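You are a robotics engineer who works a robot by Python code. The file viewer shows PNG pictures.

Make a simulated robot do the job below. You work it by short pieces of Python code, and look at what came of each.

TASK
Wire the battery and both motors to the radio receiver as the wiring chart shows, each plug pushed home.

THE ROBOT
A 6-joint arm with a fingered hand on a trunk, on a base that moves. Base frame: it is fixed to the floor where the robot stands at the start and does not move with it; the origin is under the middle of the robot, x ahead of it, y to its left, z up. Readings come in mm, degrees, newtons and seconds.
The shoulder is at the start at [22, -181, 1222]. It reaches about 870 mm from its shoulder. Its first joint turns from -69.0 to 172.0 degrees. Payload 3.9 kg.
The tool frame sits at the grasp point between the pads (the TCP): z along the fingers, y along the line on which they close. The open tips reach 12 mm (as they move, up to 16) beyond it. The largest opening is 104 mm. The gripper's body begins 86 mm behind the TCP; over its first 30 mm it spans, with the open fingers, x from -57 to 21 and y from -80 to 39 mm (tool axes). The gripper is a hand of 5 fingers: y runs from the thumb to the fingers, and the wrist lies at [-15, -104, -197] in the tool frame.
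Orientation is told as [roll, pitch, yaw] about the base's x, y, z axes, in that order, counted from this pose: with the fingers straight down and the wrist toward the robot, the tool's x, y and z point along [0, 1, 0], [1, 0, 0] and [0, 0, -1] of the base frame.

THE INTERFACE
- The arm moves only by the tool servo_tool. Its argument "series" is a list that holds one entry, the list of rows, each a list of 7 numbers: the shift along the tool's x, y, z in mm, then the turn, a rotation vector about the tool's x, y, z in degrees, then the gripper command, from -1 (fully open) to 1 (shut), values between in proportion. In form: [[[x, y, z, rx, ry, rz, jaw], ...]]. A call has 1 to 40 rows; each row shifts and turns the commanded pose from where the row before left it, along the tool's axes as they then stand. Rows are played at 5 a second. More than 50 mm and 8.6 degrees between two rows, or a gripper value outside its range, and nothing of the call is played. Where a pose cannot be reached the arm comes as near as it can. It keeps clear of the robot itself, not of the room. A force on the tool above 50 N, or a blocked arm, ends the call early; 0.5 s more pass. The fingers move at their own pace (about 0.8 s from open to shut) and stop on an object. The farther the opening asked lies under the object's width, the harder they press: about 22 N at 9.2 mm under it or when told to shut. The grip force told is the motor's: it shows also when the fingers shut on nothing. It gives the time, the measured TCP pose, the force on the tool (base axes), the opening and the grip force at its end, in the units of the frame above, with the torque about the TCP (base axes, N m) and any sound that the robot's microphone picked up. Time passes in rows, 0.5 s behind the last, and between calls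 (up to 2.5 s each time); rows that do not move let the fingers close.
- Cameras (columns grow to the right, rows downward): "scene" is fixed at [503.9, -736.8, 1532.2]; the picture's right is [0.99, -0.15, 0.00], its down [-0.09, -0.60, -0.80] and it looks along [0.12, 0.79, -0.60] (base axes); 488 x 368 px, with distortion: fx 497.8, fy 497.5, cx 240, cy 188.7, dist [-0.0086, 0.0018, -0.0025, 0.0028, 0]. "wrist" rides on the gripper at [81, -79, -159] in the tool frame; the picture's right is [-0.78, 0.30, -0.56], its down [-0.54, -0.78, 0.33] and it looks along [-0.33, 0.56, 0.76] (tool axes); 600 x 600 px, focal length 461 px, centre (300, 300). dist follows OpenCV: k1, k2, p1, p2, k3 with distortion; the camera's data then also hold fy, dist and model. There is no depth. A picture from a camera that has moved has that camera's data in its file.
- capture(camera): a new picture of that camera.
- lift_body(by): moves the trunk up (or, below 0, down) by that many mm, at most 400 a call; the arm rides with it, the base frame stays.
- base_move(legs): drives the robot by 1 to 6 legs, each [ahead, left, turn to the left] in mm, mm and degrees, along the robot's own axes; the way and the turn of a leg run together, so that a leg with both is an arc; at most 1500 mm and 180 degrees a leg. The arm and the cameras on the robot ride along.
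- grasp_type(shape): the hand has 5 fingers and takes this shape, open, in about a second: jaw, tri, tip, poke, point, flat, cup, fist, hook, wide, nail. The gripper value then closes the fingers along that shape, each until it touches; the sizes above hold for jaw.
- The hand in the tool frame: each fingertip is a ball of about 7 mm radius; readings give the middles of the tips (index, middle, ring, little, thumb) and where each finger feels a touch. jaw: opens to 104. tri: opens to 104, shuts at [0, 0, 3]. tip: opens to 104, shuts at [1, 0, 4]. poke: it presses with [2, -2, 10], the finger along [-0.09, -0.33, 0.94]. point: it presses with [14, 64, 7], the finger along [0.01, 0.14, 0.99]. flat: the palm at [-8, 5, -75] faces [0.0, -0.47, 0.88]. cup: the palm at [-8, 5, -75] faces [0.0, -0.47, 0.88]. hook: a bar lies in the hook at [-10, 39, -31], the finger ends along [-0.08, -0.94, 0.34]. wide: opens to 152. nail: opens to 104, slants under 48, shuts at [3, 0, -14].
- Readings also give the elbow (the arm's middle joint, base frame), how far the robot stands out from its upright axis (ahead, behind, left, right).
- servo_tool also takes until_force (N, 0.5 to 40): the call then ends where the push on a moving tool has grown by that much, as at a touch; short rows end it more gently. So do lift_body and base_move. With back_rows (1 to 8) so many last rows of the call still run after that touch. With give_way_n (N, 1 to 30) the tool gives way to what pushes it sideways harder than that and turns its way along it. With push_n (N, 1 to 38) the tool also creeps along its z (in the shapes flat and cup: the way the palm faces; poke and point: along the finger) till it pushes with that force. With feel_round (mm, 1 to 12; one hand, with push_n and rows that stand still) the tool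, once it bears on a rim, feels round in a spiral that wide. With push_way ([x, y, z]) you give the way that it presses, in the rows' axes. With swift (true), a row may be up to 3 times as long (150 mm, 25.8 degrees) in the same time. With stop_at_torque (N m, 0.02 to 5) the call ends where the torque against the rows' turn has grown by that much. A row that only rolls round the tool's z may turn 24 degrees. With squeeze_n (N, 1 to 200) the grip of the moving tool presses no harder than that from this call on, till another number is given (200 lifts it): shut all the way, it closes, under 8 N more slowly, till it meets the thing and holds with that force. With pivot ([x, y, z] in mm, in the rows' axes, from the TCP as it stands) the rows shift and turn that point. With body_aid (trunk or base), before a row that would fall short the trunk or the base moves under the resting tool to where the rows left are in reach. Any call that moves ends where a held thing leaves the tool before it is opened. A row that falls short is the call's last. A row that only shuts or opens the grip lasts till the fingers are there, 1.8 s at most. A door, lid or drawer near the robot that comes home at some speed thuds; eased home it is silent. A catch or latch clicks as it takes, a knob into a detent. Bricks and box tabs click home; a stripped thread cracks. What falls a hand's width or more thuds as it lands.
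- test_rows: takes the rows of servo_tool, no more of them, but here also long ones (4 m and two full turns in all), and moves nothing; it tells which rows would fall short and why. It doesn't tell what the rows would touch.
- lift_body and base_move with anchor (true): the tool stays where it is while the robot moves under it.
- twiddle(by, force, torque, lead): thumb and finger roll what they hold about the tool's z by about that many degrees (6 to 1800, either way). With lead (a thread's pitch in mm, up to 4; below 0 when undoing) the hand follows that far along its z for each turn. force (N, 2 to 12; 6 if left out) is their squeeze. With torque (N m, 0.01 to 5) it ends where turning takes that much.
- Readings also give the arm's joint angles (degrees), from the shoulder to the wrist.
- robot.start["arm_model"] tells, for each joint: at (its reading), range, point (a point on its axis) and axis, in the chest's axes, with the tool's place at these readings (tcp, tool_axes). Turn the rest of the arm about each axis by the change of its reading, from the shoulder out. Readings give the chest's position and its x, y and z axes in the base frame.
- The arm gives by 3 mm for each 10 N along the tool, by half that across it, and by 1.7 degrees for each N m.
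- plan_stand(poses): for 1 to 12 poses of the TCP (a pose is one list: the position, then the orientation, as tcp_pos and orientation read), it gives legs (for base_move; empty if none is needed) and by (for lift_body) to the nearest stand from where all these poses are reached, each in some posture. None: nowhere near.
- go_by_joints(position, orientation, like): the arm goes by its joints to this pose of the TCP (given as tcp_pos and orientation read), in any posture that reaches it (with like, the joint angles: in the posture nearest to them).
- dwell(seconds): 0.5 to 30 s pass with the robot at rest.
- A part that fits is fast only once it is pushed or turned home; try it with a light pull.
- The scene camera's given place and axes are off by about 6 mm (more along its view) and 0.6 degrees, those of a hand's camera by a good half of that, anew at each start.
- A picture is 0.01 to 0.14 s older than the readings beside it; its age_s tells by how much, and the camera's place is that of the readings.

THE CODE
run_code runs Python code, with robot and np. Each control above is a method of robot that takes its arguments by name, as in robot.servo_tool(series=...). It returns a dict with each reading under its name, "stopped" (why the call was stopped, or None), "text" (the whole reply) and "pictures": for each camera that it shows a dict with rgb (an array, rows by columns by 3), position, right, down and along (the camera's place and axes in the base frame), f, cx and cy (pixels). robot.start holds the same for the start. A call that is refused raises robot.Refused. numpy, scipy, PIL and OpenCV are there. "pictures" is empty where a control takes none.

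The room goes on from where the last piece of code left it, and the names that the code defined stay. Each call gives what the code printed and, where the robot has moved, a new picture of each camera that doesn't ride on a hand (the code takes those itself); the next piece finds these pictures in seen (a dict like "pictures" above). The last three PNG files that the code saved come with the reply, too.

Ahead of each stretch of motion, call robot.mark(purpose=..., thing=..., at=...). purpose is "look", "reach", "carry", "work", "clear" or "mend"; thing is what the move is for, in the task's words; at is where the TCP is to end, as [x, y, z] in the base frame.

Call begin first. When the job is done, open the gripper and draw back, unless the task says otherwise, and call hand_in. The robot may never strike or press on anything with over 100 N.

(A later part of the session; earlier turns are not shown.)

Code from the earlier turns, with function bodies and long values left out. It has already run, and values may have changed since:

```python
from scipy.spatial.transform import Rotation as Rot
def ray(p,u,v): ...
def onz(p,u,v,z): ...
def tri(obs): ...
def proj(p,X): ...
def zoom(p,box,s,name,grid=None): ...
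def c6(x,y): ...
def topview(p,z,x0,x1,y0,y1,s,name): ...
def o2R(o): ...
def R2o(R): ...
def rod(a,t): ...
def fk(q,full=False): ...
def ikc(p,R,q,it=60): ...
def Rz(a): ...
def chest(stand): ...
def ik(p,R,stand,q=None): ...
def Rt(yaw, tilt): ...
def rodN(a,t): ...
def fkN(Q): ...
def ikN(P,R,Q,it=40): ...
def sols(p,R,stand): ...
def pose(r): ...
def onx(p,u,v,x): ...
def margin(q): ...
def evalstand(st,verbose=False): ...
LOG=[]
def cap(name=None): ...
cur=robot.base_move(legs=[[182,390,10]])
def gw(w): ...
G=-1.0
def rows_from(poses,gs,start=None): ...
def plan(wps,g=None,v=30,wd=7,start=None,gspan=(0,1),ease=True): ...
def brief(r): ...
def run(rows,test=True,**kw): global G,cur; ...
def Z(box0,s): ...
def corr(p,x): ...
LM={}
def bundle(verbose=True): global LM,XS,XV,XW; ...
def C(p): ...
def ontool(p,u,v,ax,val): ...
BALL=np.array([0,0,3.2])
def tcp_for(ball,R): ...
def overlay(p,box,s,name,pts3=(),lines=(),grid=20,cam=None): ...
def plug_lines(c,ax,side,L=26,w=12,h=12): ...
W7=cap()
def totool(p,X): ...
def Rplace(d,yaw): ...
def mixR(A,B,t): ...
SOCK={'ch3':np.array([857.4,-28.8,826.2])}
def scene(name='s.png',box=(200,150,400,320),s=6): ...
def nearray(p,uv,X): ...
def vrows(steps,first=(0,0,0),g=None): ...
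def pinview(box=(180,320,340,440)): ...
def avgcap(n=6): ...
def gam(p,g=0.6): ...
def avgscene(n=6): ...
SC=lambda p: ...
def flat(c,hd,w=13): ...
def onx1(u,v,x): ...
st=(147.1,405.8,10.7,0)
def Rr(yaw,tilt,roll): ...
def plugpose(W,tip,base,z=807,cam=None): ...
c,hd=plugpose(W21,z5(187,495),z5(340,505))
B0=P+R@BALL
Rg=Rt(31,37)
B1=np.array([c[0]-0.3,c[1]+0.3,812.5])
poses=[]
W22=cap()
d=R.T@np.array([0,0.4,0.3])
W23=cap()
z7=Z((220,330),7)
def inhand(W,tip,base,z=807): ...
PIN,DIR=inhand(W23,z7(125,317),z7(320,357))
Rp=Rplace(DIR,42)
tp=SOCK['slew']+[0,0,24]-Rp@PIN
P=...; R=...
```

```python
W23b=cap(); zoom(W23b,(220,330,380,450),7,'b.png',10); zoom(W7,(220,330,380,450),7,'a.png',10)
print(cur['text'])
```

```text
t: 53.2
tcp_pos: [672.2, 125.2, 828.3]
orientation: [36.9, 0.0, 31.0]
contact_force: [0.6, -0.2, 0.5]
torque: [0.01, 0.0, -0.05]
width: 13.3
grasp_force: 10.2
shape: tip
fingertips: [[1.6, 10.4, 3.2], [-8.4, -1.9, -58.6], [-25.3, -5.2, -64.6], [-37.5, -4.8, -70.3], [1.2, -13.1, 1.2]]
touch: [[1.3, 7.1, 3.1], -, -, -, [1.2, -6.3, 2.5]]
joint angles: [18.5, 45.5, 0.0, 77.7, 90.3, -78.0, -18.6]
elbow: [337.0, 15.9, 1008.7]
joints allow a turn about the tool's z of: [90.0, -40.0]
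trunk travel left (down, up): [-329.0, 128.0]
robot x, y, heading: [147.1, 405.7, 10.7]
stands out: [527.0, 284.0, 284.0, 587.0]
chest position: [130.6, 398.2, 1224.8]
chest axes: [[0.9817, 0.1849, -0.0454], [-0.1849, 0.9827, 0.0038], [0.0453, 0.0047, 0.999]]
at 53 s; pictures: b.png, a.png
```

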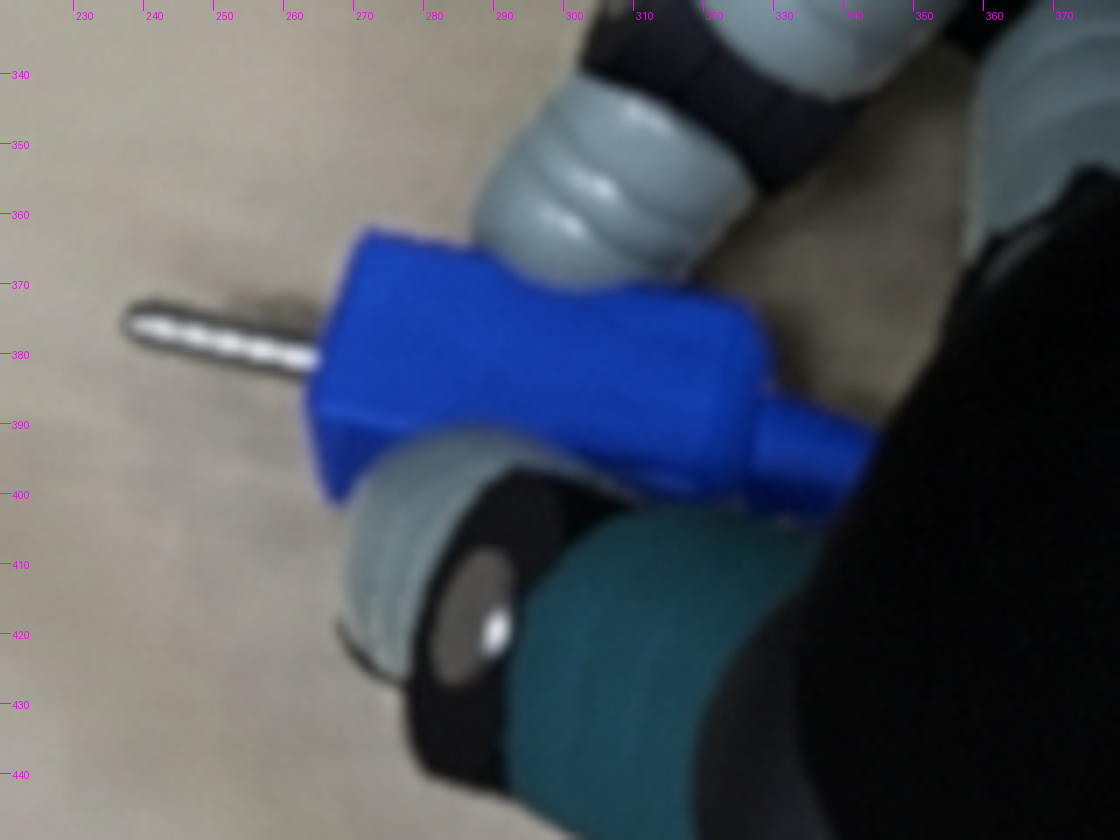

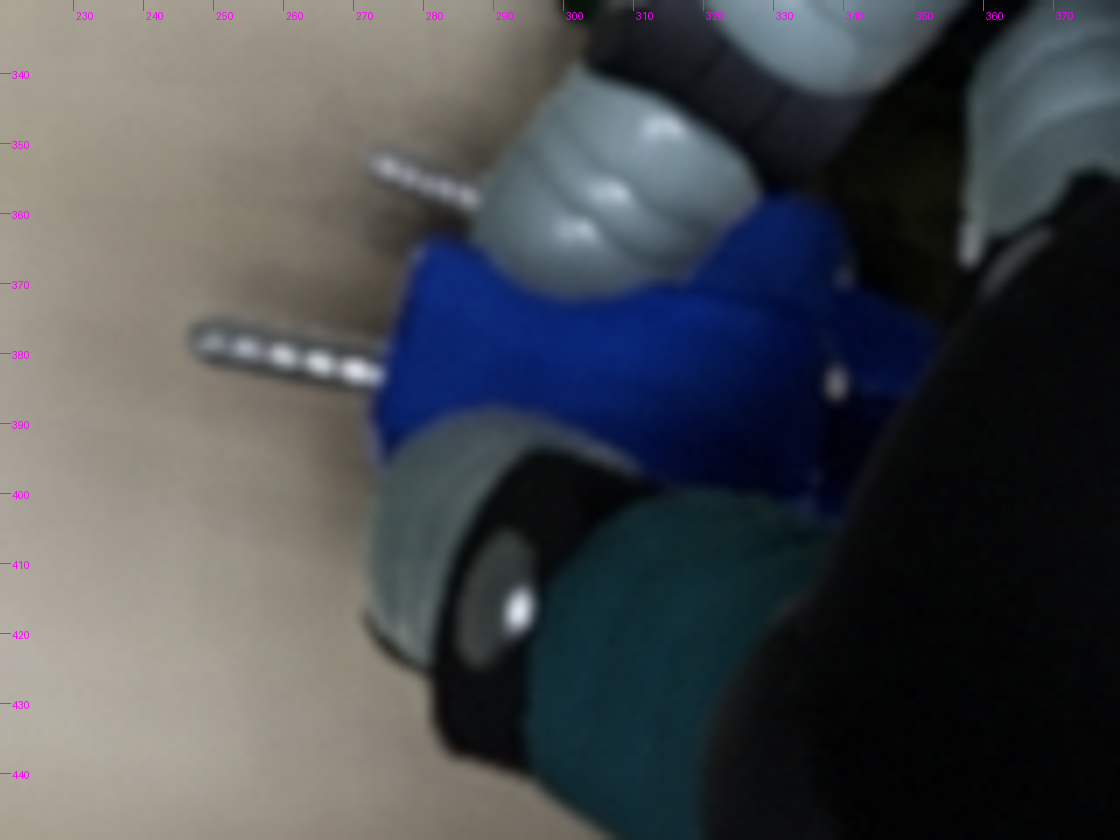

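```python
rows=vrows([4],g=0.92)+vrows([5,5],g=1)
run(rows,test=False,squeeze_n=22)
W23c=cap(); zoom(W23c,(220,330,380,450),7,'b.png',10)
```

```text
{'stopped': None, 't': 54.3, 'tcp_pos': [671.6, 123.7, 843.4], 'orientation': [36.9, 0.0, 31.0], 'contact_force': [-0.2, -0.4, -0.4], 'torque': [0.0, 0.0, -0.02], 'width': 13.3, 'grasp_force': 9.7, 'joint angles': [18.2, 47.1, 0.0, 79.7, 91.5, -78.0, -16.7]}
tips [1.6, 10.4, 3.2] [1.2, -13.1, 1.2]
  > touch: [[1.4, 6.6, 3.4], -, -, -, [0.5, -6.1, 3.2]]
  > joints allow a turn about the tool's z of: [90.0, -40.0]
at 54 s; pictures: scene, b.png
```

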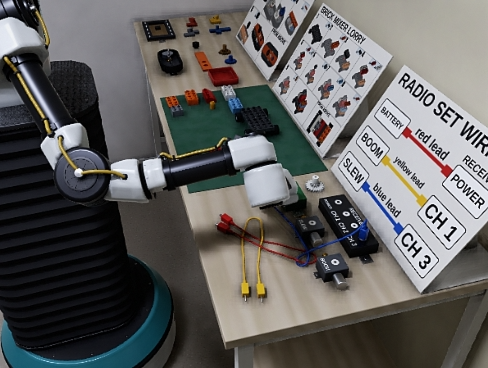

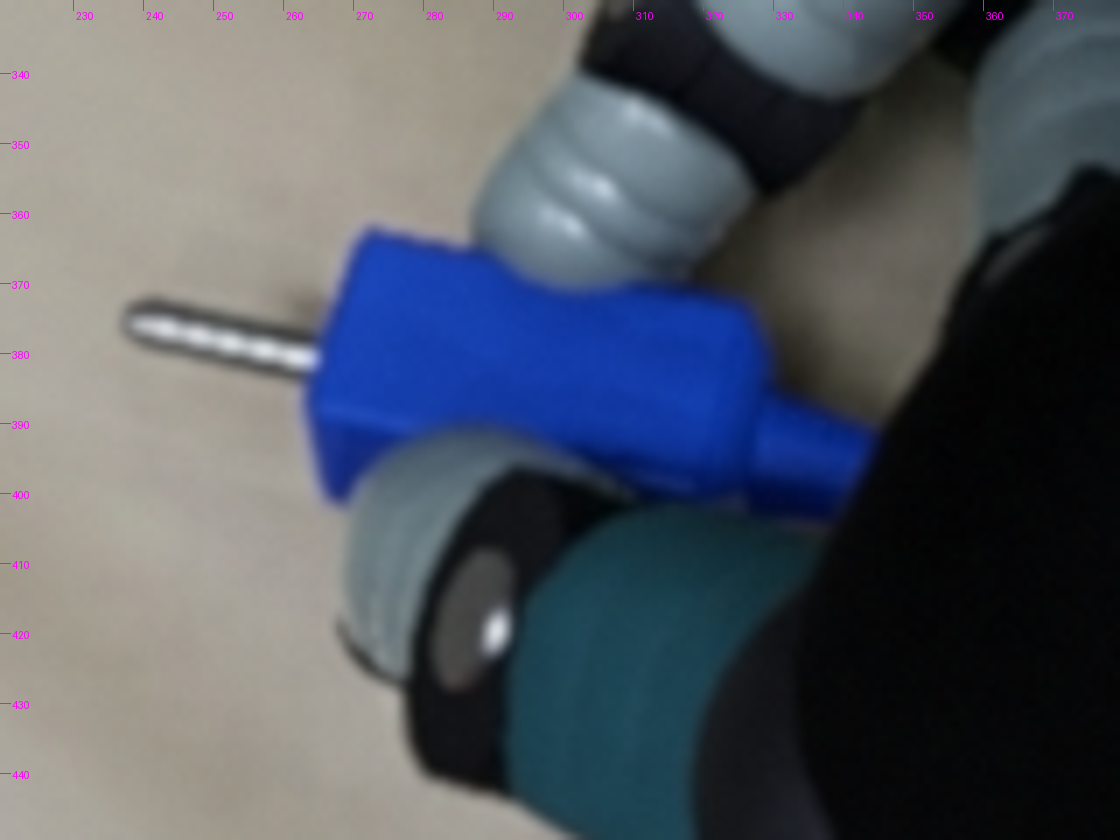

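```python
P,R=pose(cur)
rows=plan([(P+[8,-12,28],mixR(R,Rp,.2)),((730,70,895),mixR(R,Rp,.7)),(tp,Rp)],v=22,wd=6.5)
t=robot.test_rows(series=[rows])['text']; print(len(rows),t[:60])
if t.startswith('every row'):
    run(rows,test=False,squeeze_n=200); W24=cap('a.png'); S7=scene()
    overlay(W24,(160,320,360,440),6,'b.png',[SOCK['slew'],W24['tcp']+W24['R']@PIN],[(SOCK['slew'],SOCK['slew']+[0,0,24])],grid=10)
```

```text
16 every row is in reach
fingertips at the last pose, as now be
{'stopped': None, 't': 57.9, 'tcp_pos': [765.4, 38.2, 881.4], 'orientation': [-52.5, -3.6, 42.2], 'contact_force': [-0.2, 0.2, -1.0], 'torque': [0.02, 0.0, -0.03], 'width': 12.0, 'grasp_force': 10.4, 'joint angles': [4.8, 33.6, 0.0, 100.2, 7.8, -41.7, -33.2]}
tips [1.6, 10.4, 3.2] [2.7, -12.3, 3.0]
  > touch: [[1.4, 6.2, 3.2], -, -, -, [2.6, -7.0, 2.9]]
  > joints allow a turn about the tool's z of: [190.0, -140.0]
at 58 s; pictures: scene, a.png, s.png, b.png
```

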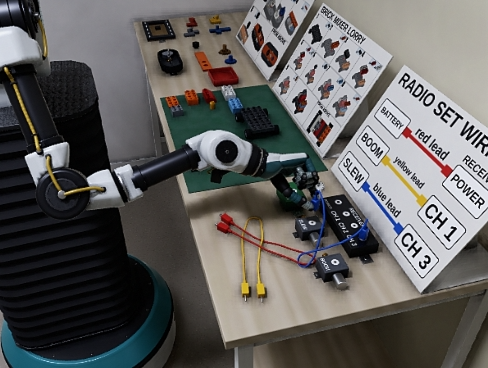

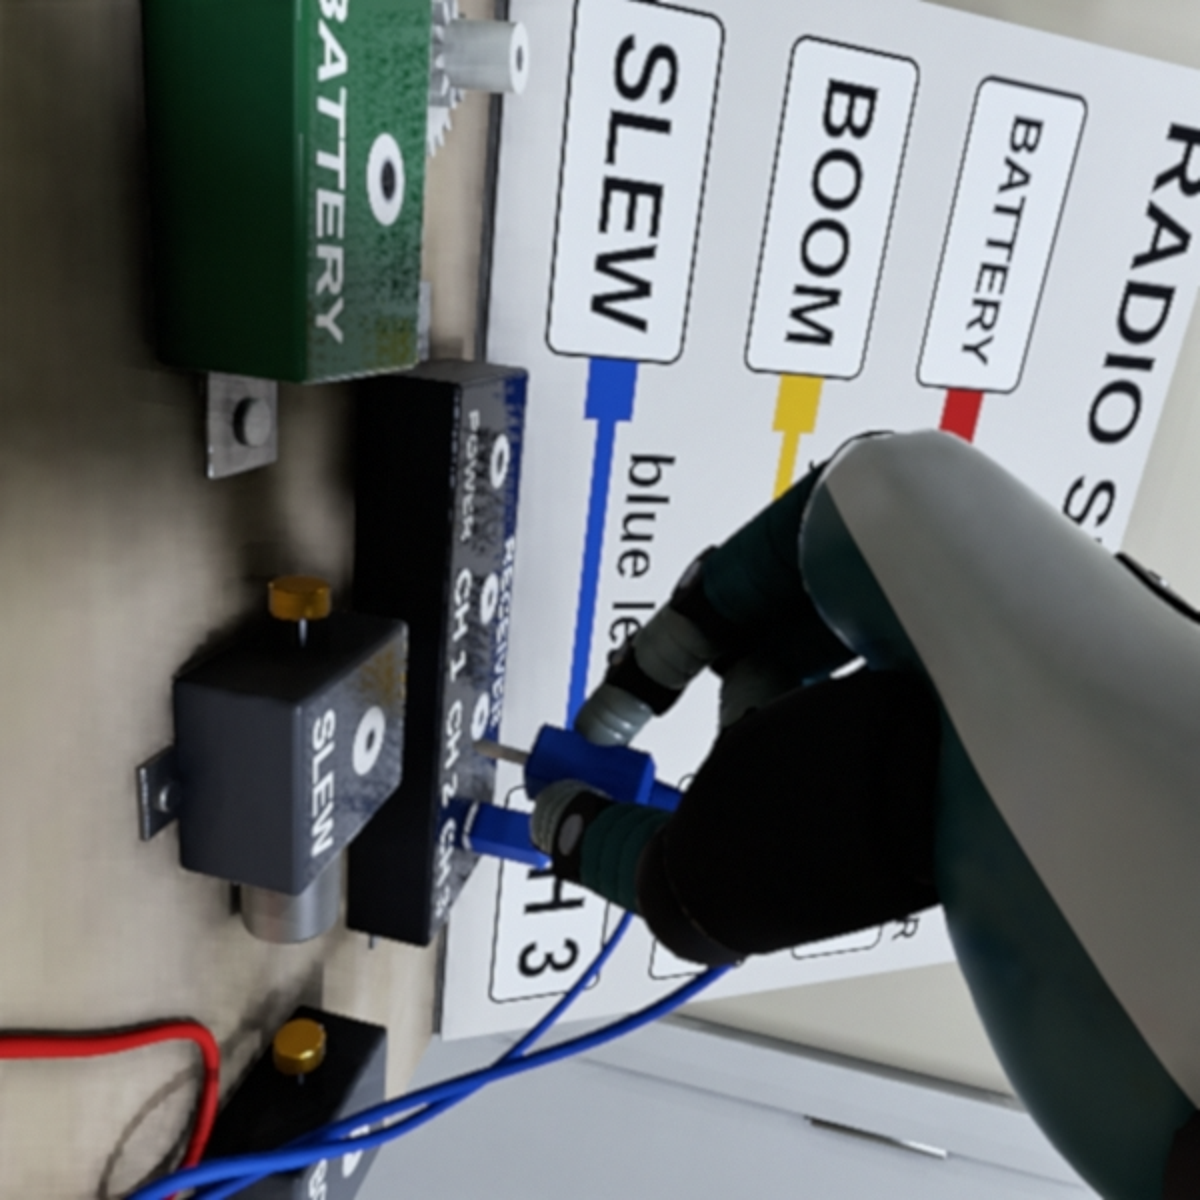

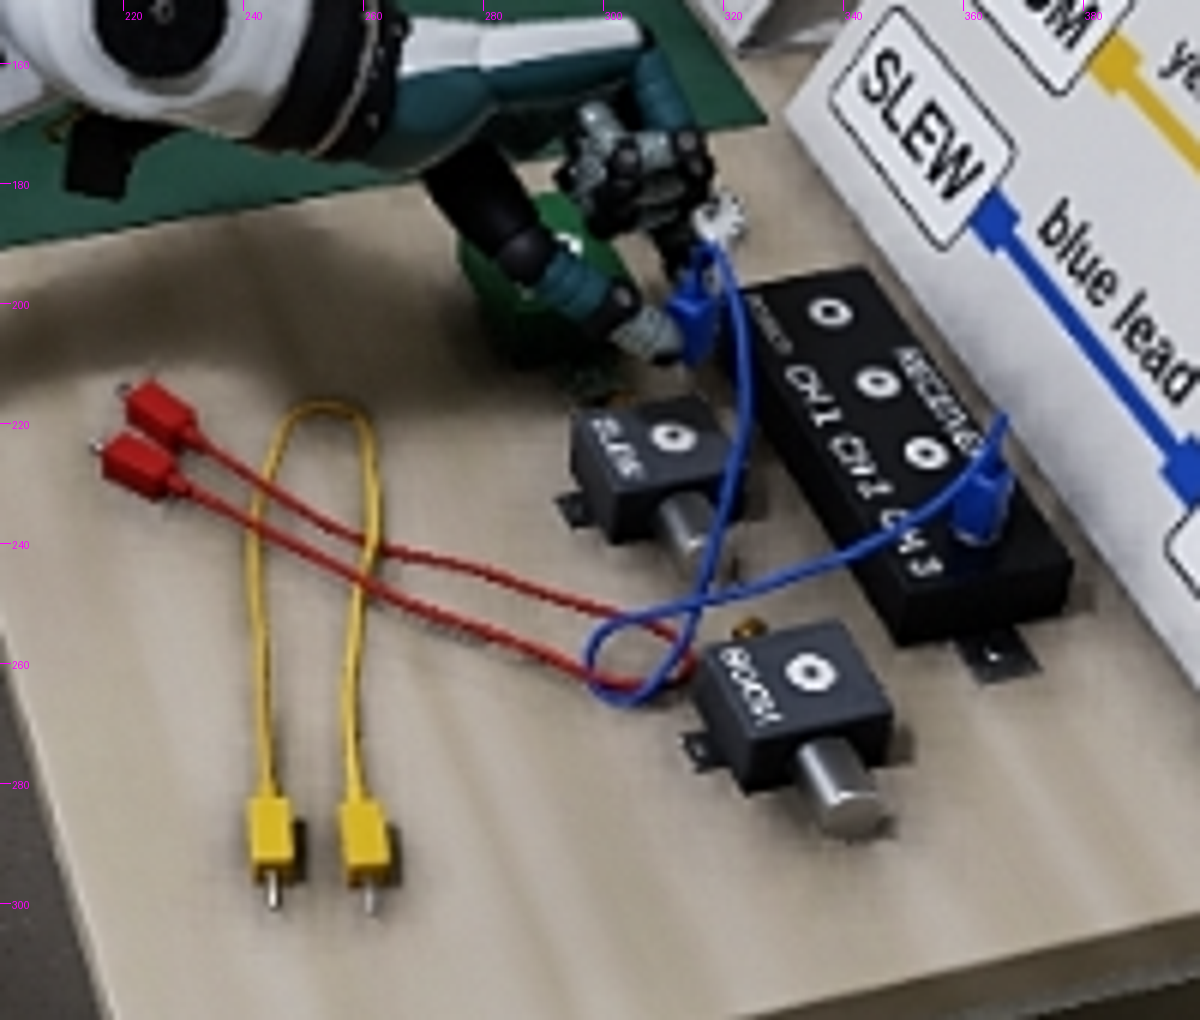

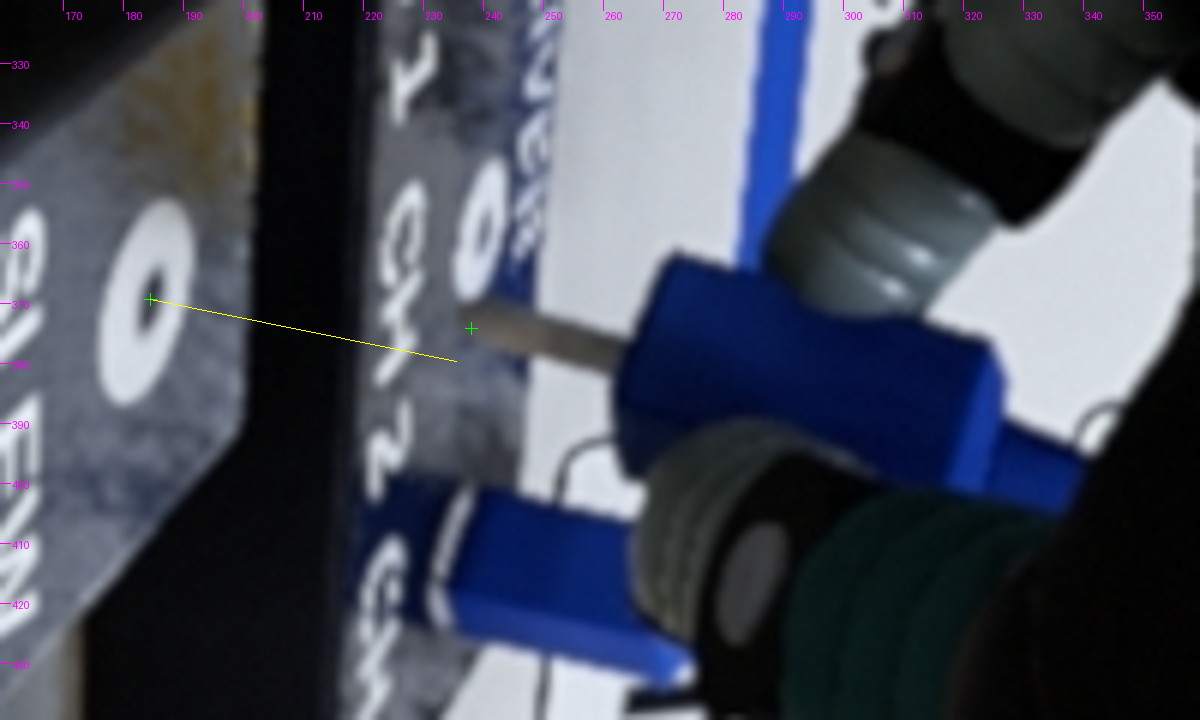

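```python
z6=Z((160,320),6)
PIN=nearray(W24,z6(459,313),PIN+[0.3,1,0]); print(PIN)
s_obs=onz(C(W24),*z6(147,302),826.2); print('socket seen',s_obs,SOCK['slew'])
o,d=ray(C(W24),*z6(147,302)); sk=o+d*((SOCK['slew']-o)@d); print(sk)
tp=sk+[0,0,3.5]-Rp@PIN
run(plan([(tp,Rp)],v=10),test=False); W25=avgcap(3)
overlay(gam(W25),(205,345,305,415),12,'b.png',[sk,W25['tcp']+W25['R']@PIN],[(sk,sk+[0,0,16])],grid=5)
print('pin',W25['tcp']+W25['R']@PIN-sk)
```

```text
[22.56 -0.54 22.72]
socket seen [767.8   32.66 826.2 ] [768.61  32.54 826.15]
[768.44  32.37 825.92]
{'stopped': None, 't': 59.3, 'tcp_pos': [763.5, 33.9, 858.9], 'orientation': [-52.8, -3.9, 42.2], 'contact_force': [-0.3, 0.8, 0.4], 'torque': [-0.03, 0.02, 0.01], 'width': 12.0, 'grasp_force': 9.5, 'joint angles': [3.9, 32.3, 0.0, 97.1, 6.2, -37.4, -33.1]}
tips [1.6, 10.4, 3.2] [2.7, -12.3, 3.0]
  > touch: [[1.4, 5.6, 3.0], -, -, -, [2.0, -7.5, 2.5]]
  > joints allow a turn about the tool's z of: [20.0, -140.0]
pin [-0.75 -0.69  1.31]
at 59 s; pictures: scene, b.png
```

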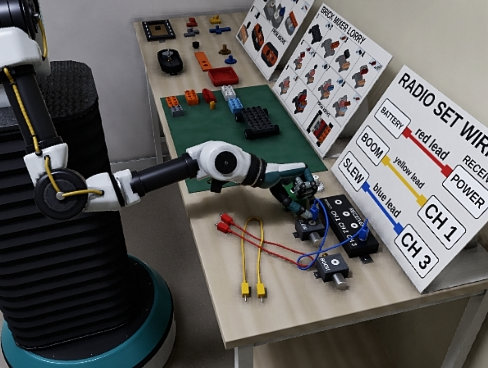

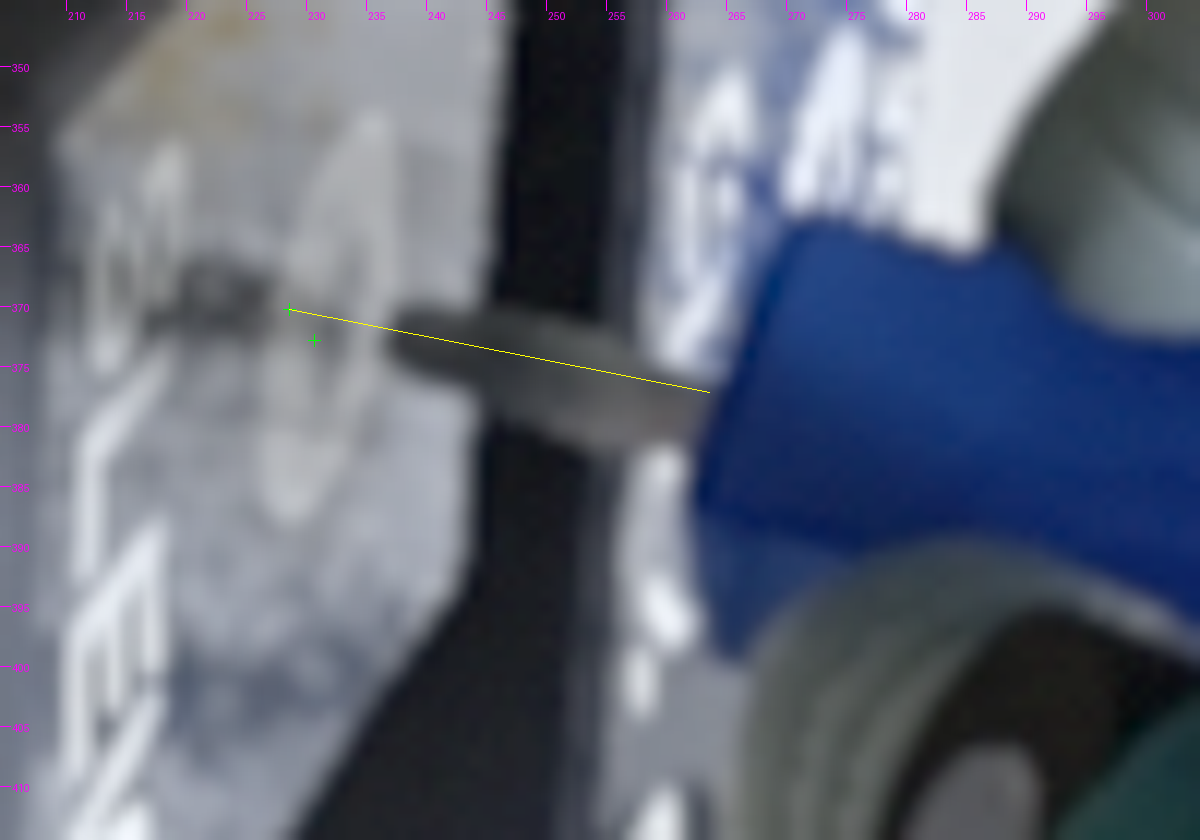

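```python
A=np.array([p['R'].T@(p['position']-p['tcp']) for p in LOG]); print(A)
CT=np.median(A,0)
CR=Rot.from_matrix([p['R'].T@np.array([p['right'],p['down'],p['along']]).T for p in LOG]).mean().as_matrix(); print(CT,CR)
```

```text
[[  80.03  -78.18 -156.89]
 [  79.39  -77.44 -160.82]
 [  79.33  -79.39 -159.37]
 [  82.1   -79.02 -159.22]
 [  80.69  -78.42 -157.45]
 [  79.81  -77.65 -158.48]
 [  80.55  -79.29 -158.35]
 [  82.16  -78.52 -158.05]
 [  80.6   -79.27 -157.77]
 [  80.6   -79.27 -157.77]
 [  80.6   -79.27 -157.77]
 [  80.6   -79.27 -157.77]
 [  80.6   -79.27 -157.77]
 [  80.6   -79.27 -157.77]
 [  80.6   -79.27 -157.77]
 [  81.09  -78.14 -157.88]
 [  81.71  -80.31 -156.85]
 [  81.99  -79.87 -158.15]
 [  81.41  -78.85 -157.8 ]
 [  82.11  -78.31 -158.81]
 [  82.87  -81.99 -158.64]
 [  79.09  -79.21 -159.52]
 [  82.21  -79.09 -159.24]
 [  79.24  -78.52 -158.59]
 [  80.19  -78.85 -160.  ]
 [  80.27  -78.29 -157.81]
 [  79.41  -79.27 -158.41]
 [  81.01  -76.8  -159.29]
 [  80.96  -79.64 -157.71]
 [  81.98  -80.93 -159.54]
 [  81.27  -78.51 -158.69]
 [  81.26  -79.85 -157.93]
 [  79.58  -78.71 -158.97]
 [  79.58  -78.71 -158.97]
 [  79.58  -78.71 -158.97]]
[  80.6   -79.09 -158.35] [[-0.78 -0.53 -0.33]
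 [ 0.3  -0.78  0.56]
 [-0.56  0.33  0.76]]
at 59 s; pictures: none, as the robot has not moved
```

```python
CT=np.array([81.,-79,-159])
_cap=cap
def fixp(p):
    B=np.array([p['right'],p['down'],p['along']],float).T; U,_,Vt=np.linalg.svd(B); B=U@Vt
    p['R']=B@CR.T; p['tcp']=p['position']-p['R']@CT; return p
def cap(name=None): return fixp(_cap(name))
robot.mark(purpose='work',thing='second blue lead plug into SLEW',at=(pose(cur)[0]+[0,0,-14]).tolist())
run(vrows([-1,-1,-1,-1.5,-1.5,-1.5,-1.5,-1.5]),test=False,until_force=6.5)
W26=cap(); zoom(gam(W26),(205,345,345,435),9,'b.png',10)
```

```text
{'stopped': None, 't': 61.5, 'tcp_pos': [763.0, 34.7, 849.2], 'orientation': [-53.0, -4.0, 42.1], 'contact_force': [-0.7, 1.6, 3.6], 'torque': [-0.01, 0.01, 0.01], 'width': 12.7, 'grasp_force': 21.9, 'joint angles': [3.6, 31.5, 0.0, 95.8, 5.5, -35.8, -33.3]}
tips [0.9, 10.5, 3.0] [0.9, -10.5, 1.4]
  > touch: [[1.0, 6.2, 2.8], -, -, -, [0.6, -6.9, 2.5]]
  > joints allow a turn about the tool's z of: [10.0, -140.0]
at 61 s; pictures: scene, b.png
```

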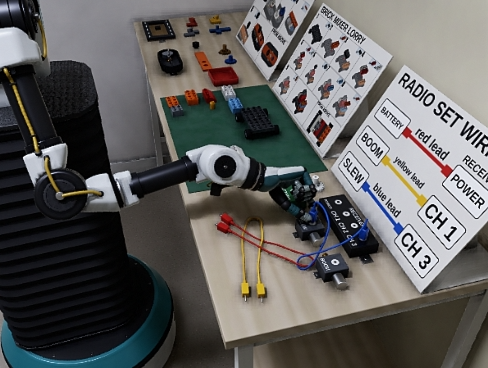

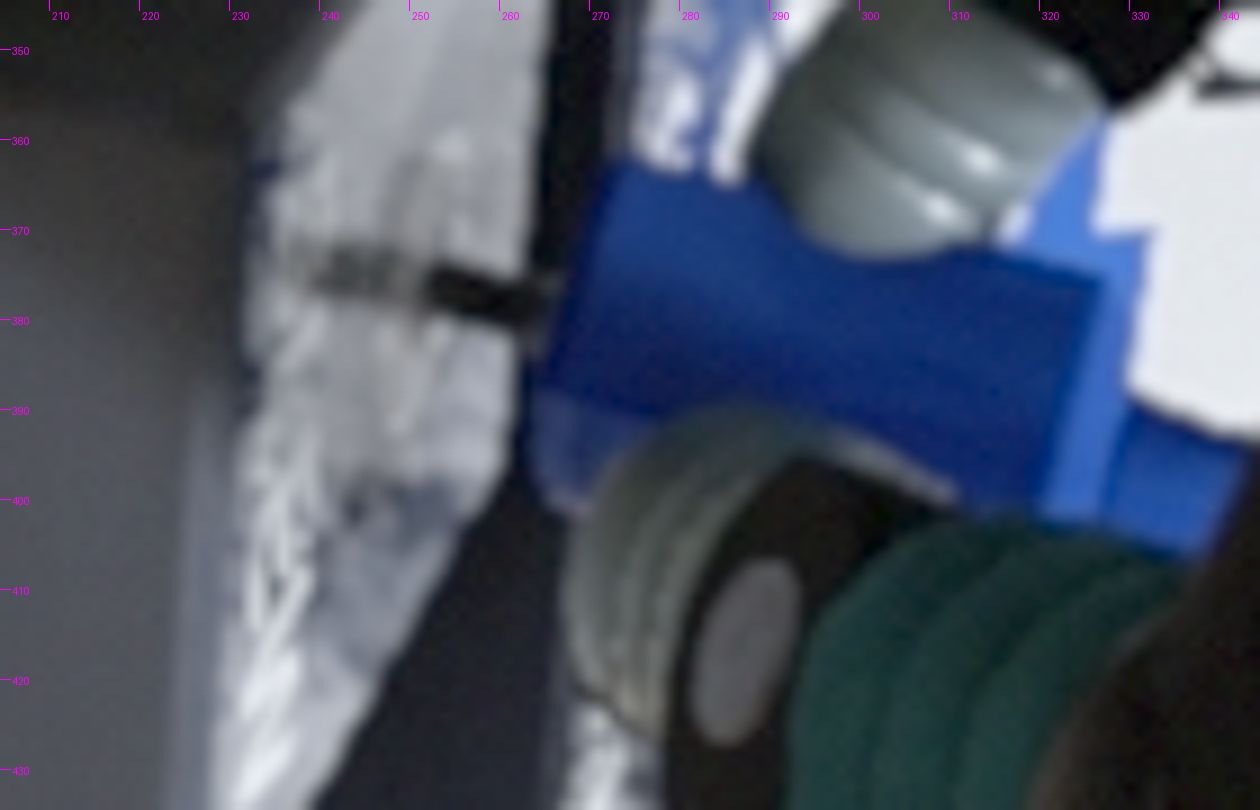

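```python
run(vrows([-2,-2,-2,-2,-1.5,-1.5,-1.5,-1.5]),test=False,until_force=12)
W27=cap(); zoom(gam(W27),(205,345,345,435),9,'b.png',10)
```

```text
{'stopped': None, 't': 63.4, 'tcp_pos': [763.2, 36.1, 842.0], 'orientation': [-53.5, -4.0, 42.1], 'contact_force': [-2.7, 2.3, 10.7], 'torque': [0.0, -0.02, 0.02], 'width': 12.2, 'grasp_force': 22.4, 'joint angles': [4.0, 30.1, 0.0, 93.8, 3.7, -34.0, -33.6]}
tips [0.9, 10.5, 3.0] [-0.2, -10.6, 2.6]
  > touch: [[0.6, 7.9, 2.6], -, -, -, [0.9, -6.8, 2.3]]
  > joints allow a turn about the tool's z of: [10.0, -150.0]
  > heard: snap
at 63 s; pictures: scene, b.png
```

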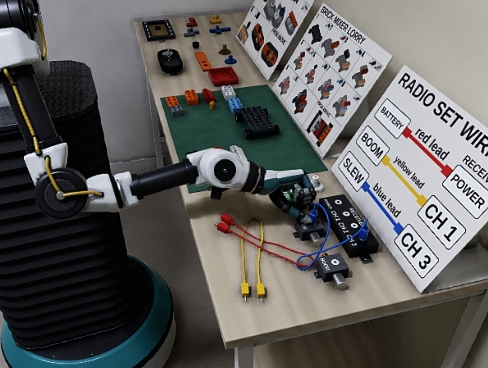

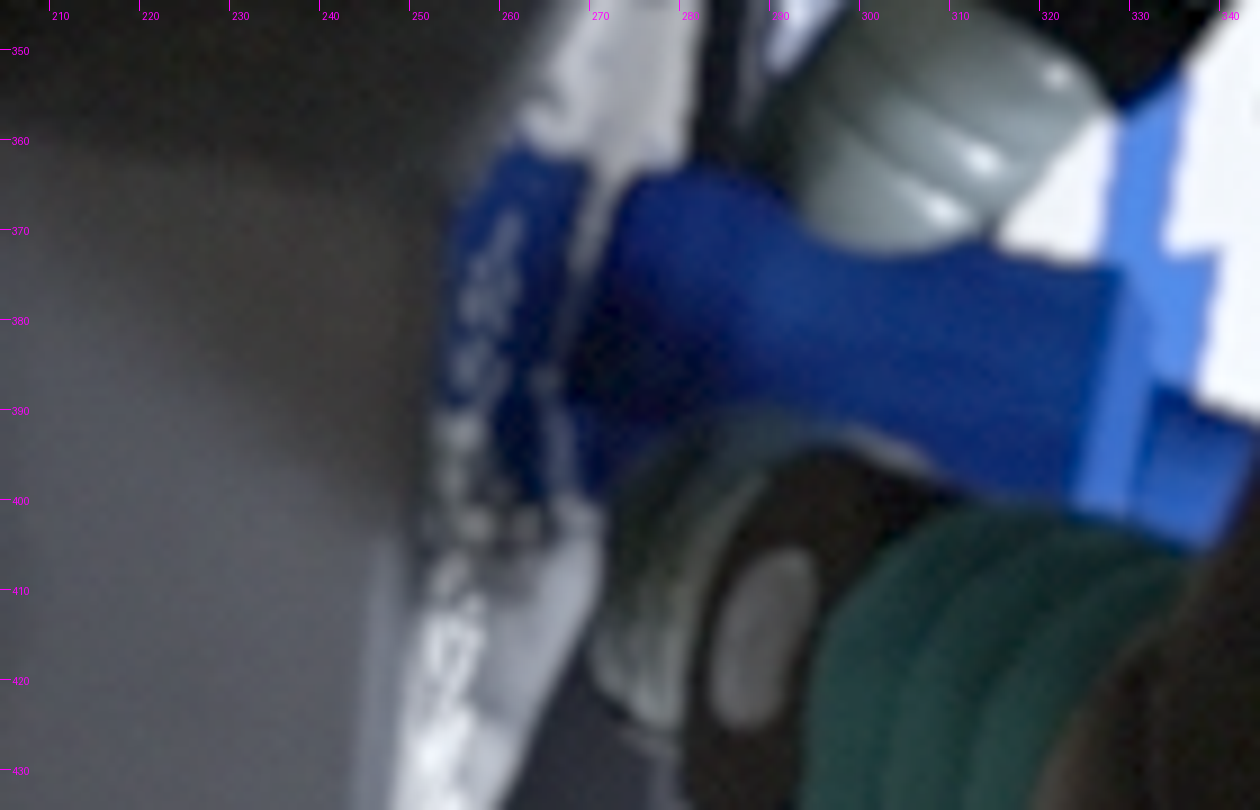

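```python
run(vrows([3,3,2.5,1.5,1,0,0]),test=False)
W28=cap(); zoom(gam(W28),(205,345,345,435),9,'b.png',10)
S8=avgscene(); zoom(S8,(200,195,270,250),16,'s.png',10)
```

```text
{'stopped': None, 't': 64.8, 'tcp_pos': [763.7, 34.5, 842.5], 'orientation': [-52.9, -3.7, 42.0], 'contact_force': [-0.6, 2.8, -2.6], 'torque': [0.02, 0.0, 0.01], 'width': 12.1, 'grasp_force': 21.5, 'joint angles': [3.9, 30.7, 0.0, 94.8, 4.7, -35.4, -33.5]}
tips [2.7, 10.1, 2.4] [2.1, -11.0, 2.1]
  > mean force: [-1.07, 3.16, -2.61]
  > touch: [[1.7, 7.0, 2.5], -, -, -, [2.3, -5.5, 1.5]]
  > joints allow a turn about the tool's z of: [10.0, -140.0]
at 65 s; pictures: scene, b.png, s.png
```

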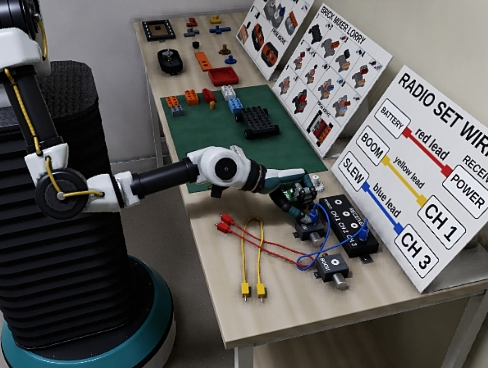

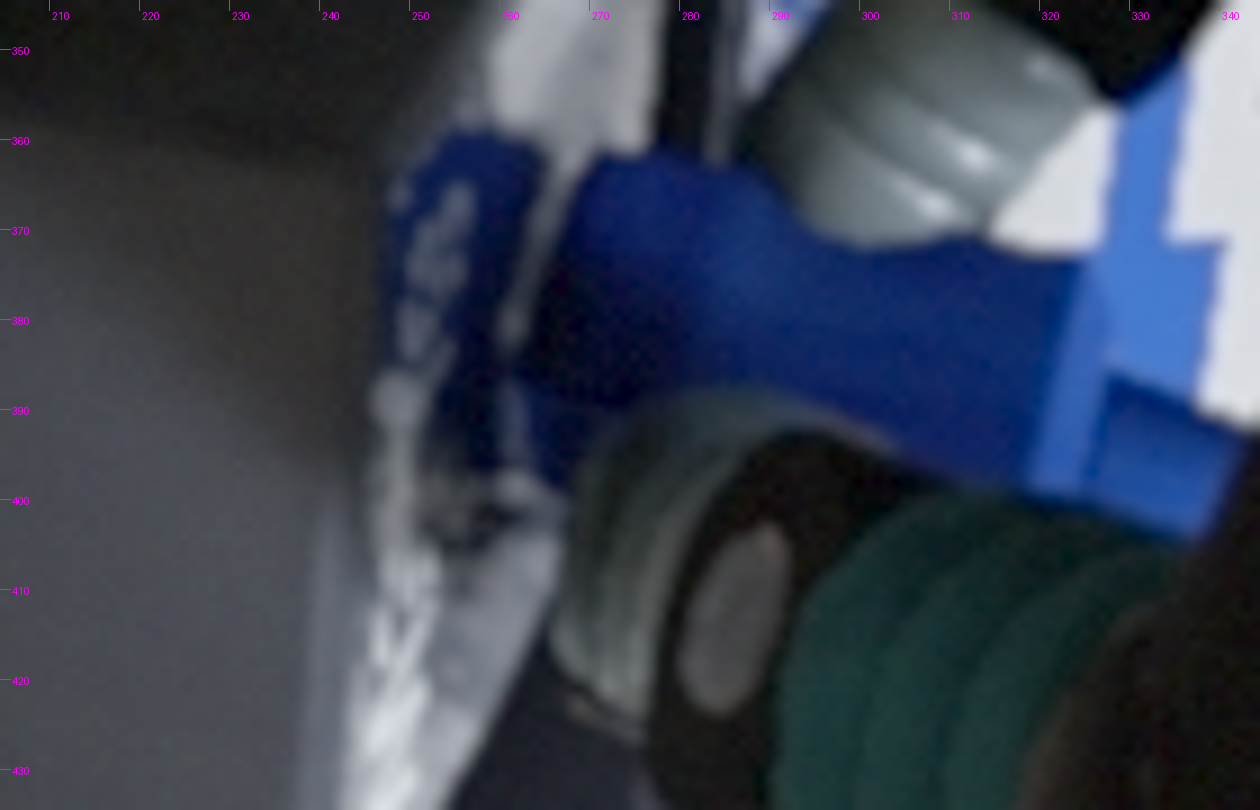

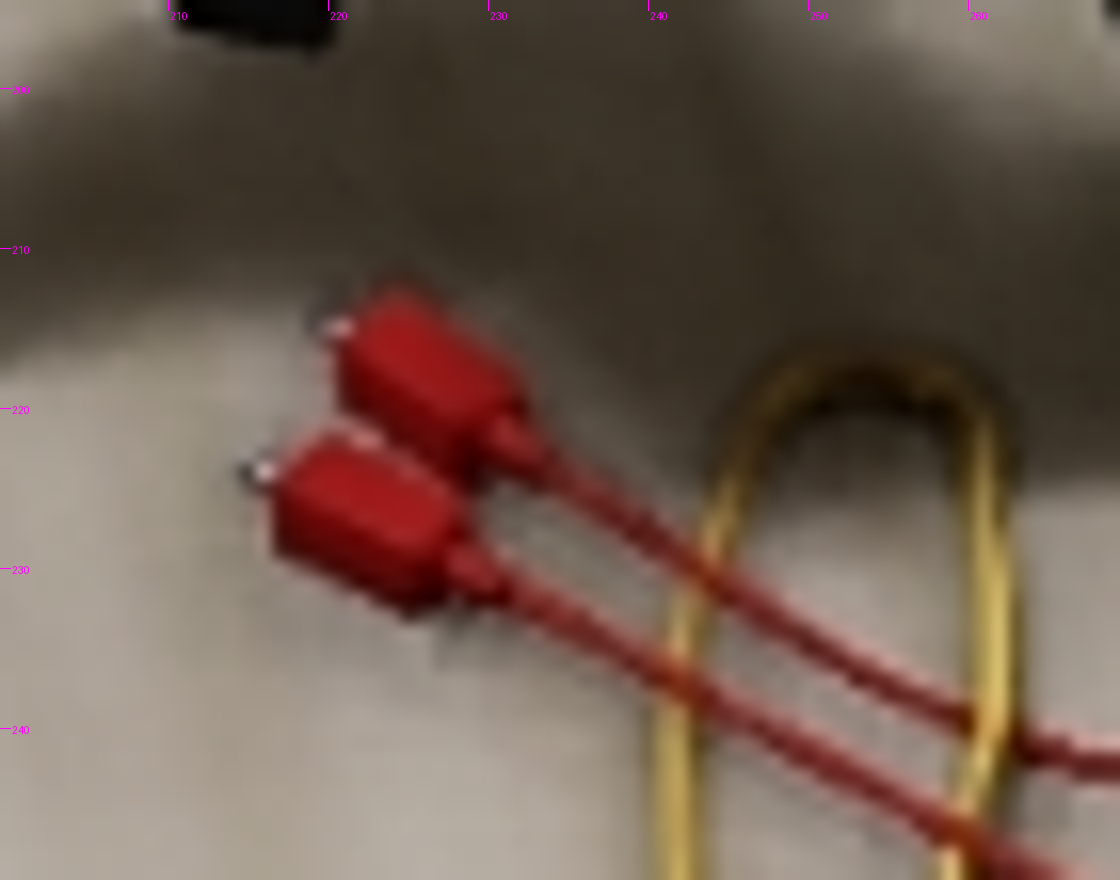

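```python
z16=Z((200,195),16)
for nm,tip,back in (('r2',(315,320),(545,470)),('r1',(243,467),(505,592))):
    a=onz(SC(S8),*z16(*tip),807); b=onz(SC(S8),*z16(*back),807); d=(a-b)/np.linalg.norm(a-b); print(nm,a,b,np.linalg.norm(a-b),np.degrees(np.arctan2(d[1],d[0])),(a+b)/2-d*1)
overlay(S8,(200,195,270,250),16,'s.png',[],flat((591,97,807),127)+flat((576,74,807),138),grid=10,cam=SC(S8))
for yaw in (37,48):
    for p in ((591,97,812),(576,74,812)): print(yaw,p,sols(p,Rt(yaw,37),st))
```

```text
r2 [579.21 112.51 807.  ] [606.53  76.05 807.  ] 45.56103146818106 126.84467648471457 [593.47  93.48 807.  ]
r1 [565.84  83.17 807.  ] [597.77  52.39 807.  ] 44.348387801550174 136.0580654625829 [582.53  67.09 807.  ]
37 (591, 97, 812) [[2, 57, 84, 107, -72, -28], [6, 51, 59, -75, 80, 129]]
37 (576, 74, 812) [[-1, 61, 83, 112, -71, -32], [3, 53, 58, -71, 80, 126]]
48 (591, 97, 812) [[12, 51, 77, 100, -88, -35], [16, 47, 50, -85, 92, 121]]
48 (576, 74, 812) [[9, 55, 76, 104, -87, -38], [13, 50, 49, -81, 93, 118]]
at 65 s; pictures: s.png
```

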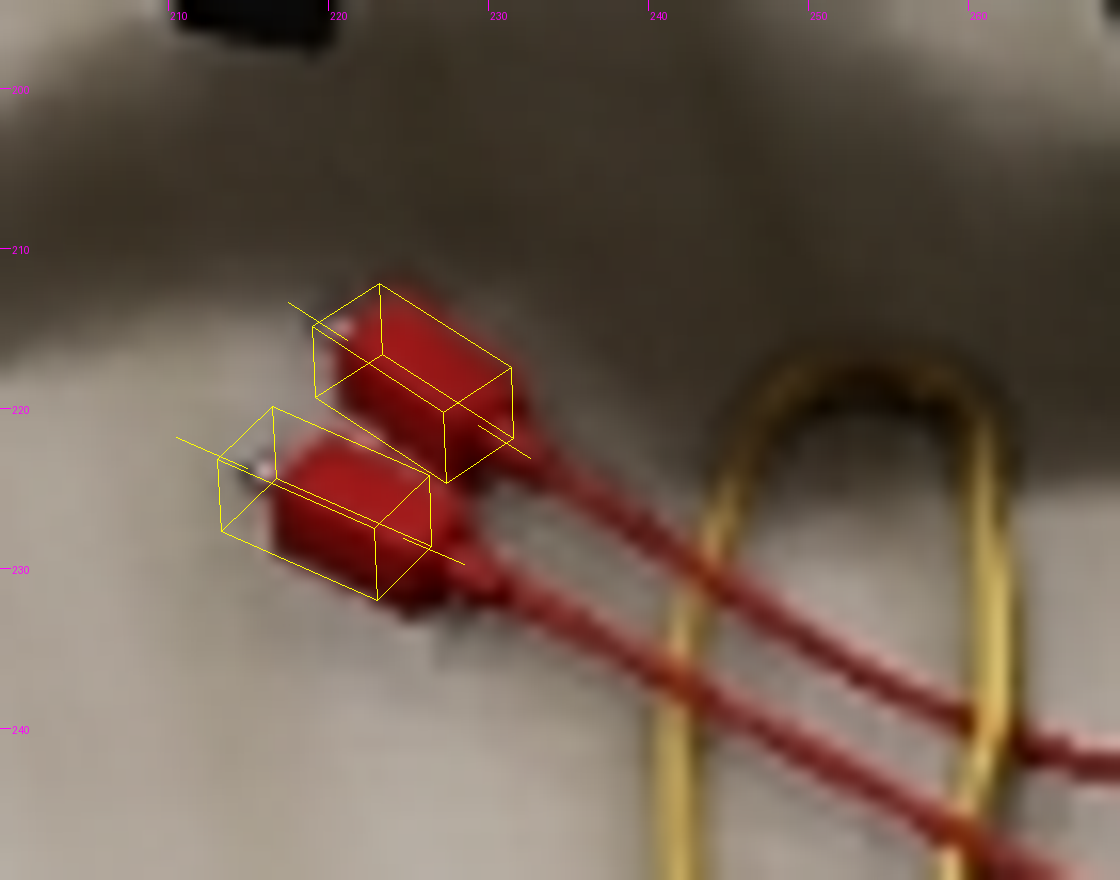

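```python
robot.mark(purpose='clear',thing='second blue lead plug in SLEW',at=[735,65,880])
P,R=pose(cur); back=-R[:,2]
rel=vrows([-1.5],first=(-0.5,1.5,0),g=gw(13))+vrows([0],g=gw(24))+vrows([0],g=gw(28))
G=gw(28); st0=(P+[-0.5,1.5,-1.5],R)
run(rel+plan([(P+[0,0,4]+back*10,R),(P+back*40+[0,0,16],R)],start=st0,v=18,ease=False),test=False)
P,R=pose(cur); Rg=Rt(45,37); r1c=np.array([582.3,67.5]); ax=np.array([np.cos(np.radians(136)),np.sin(np.radians(136))])
tg=tcp_for((*(r1c-3*ax),834),Rg)
rows=plan([((650,75,895),mixR(R,Rg,.55)),(tg+[4,0,22],mixR(R,Rg,.95)),(tg,Rg)],g=gw(18),v=26,wd=7.5,gspan=(0.2,0.7))
t=robot.test_rows(series=[rows])['text']; print(len(rows),t[:60])
if t.startswith('every row'):
    robot.mark(purpose='reach',thing='red lead plug',at=tg.tolist())
    run(rows,test=False); W29=cap(); S9=scene()
    overlay(W29,(200,280,420,500),5,'b.png',[],flat((593.5,93.5,807),127)+flat((*r1c,807),136))
```

```text
{'stopped': None, 't': 66.9, 'tcp_pos': [741.5, 57.0, 885.0], 'orientation': [-53.1, -3.8, 41.9], 'contact_force': [0.5, -0.5, 0.1], 'torque': [0.0, 0.01, 0.04], 'width': 29.4, 'grasp_force': 0.0, 'joint angles': [0.5, 32.3, 0.0, 106.5, 2.6, -43.9, -29.3]}
tips [0.0, 21.2, 3.7] [-0.2, -22.5, 2.8]
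  > joints allow a turn about the tool's z of: [190.0, -140.0]
15 every row is in reach
fingertips at the last pose, as now be
{'stopped': None, 't': 70.6, 'tcp_pos': [587.0, 62.1, 837.7], 'orientation': [37.3, 0.0, 45.2], 'contact_force': [0.6, -0.4, -0.5], 'torque': [-0.01, 0.0, -0.02], 'width': 19.5, 'grasp_force': 0.0, 'joint angles': [8.8, 58.3, 0.0, 77.5, 108.1, -85.0, -34.9]}
tips [0.9, 15.9, 4.5] [0.0, -16.3, 2.6]
  > joints allow a turn about the tool's z of: [100.0, -30.0]
at 71 s; pictures: scene, s.png, b.png
```

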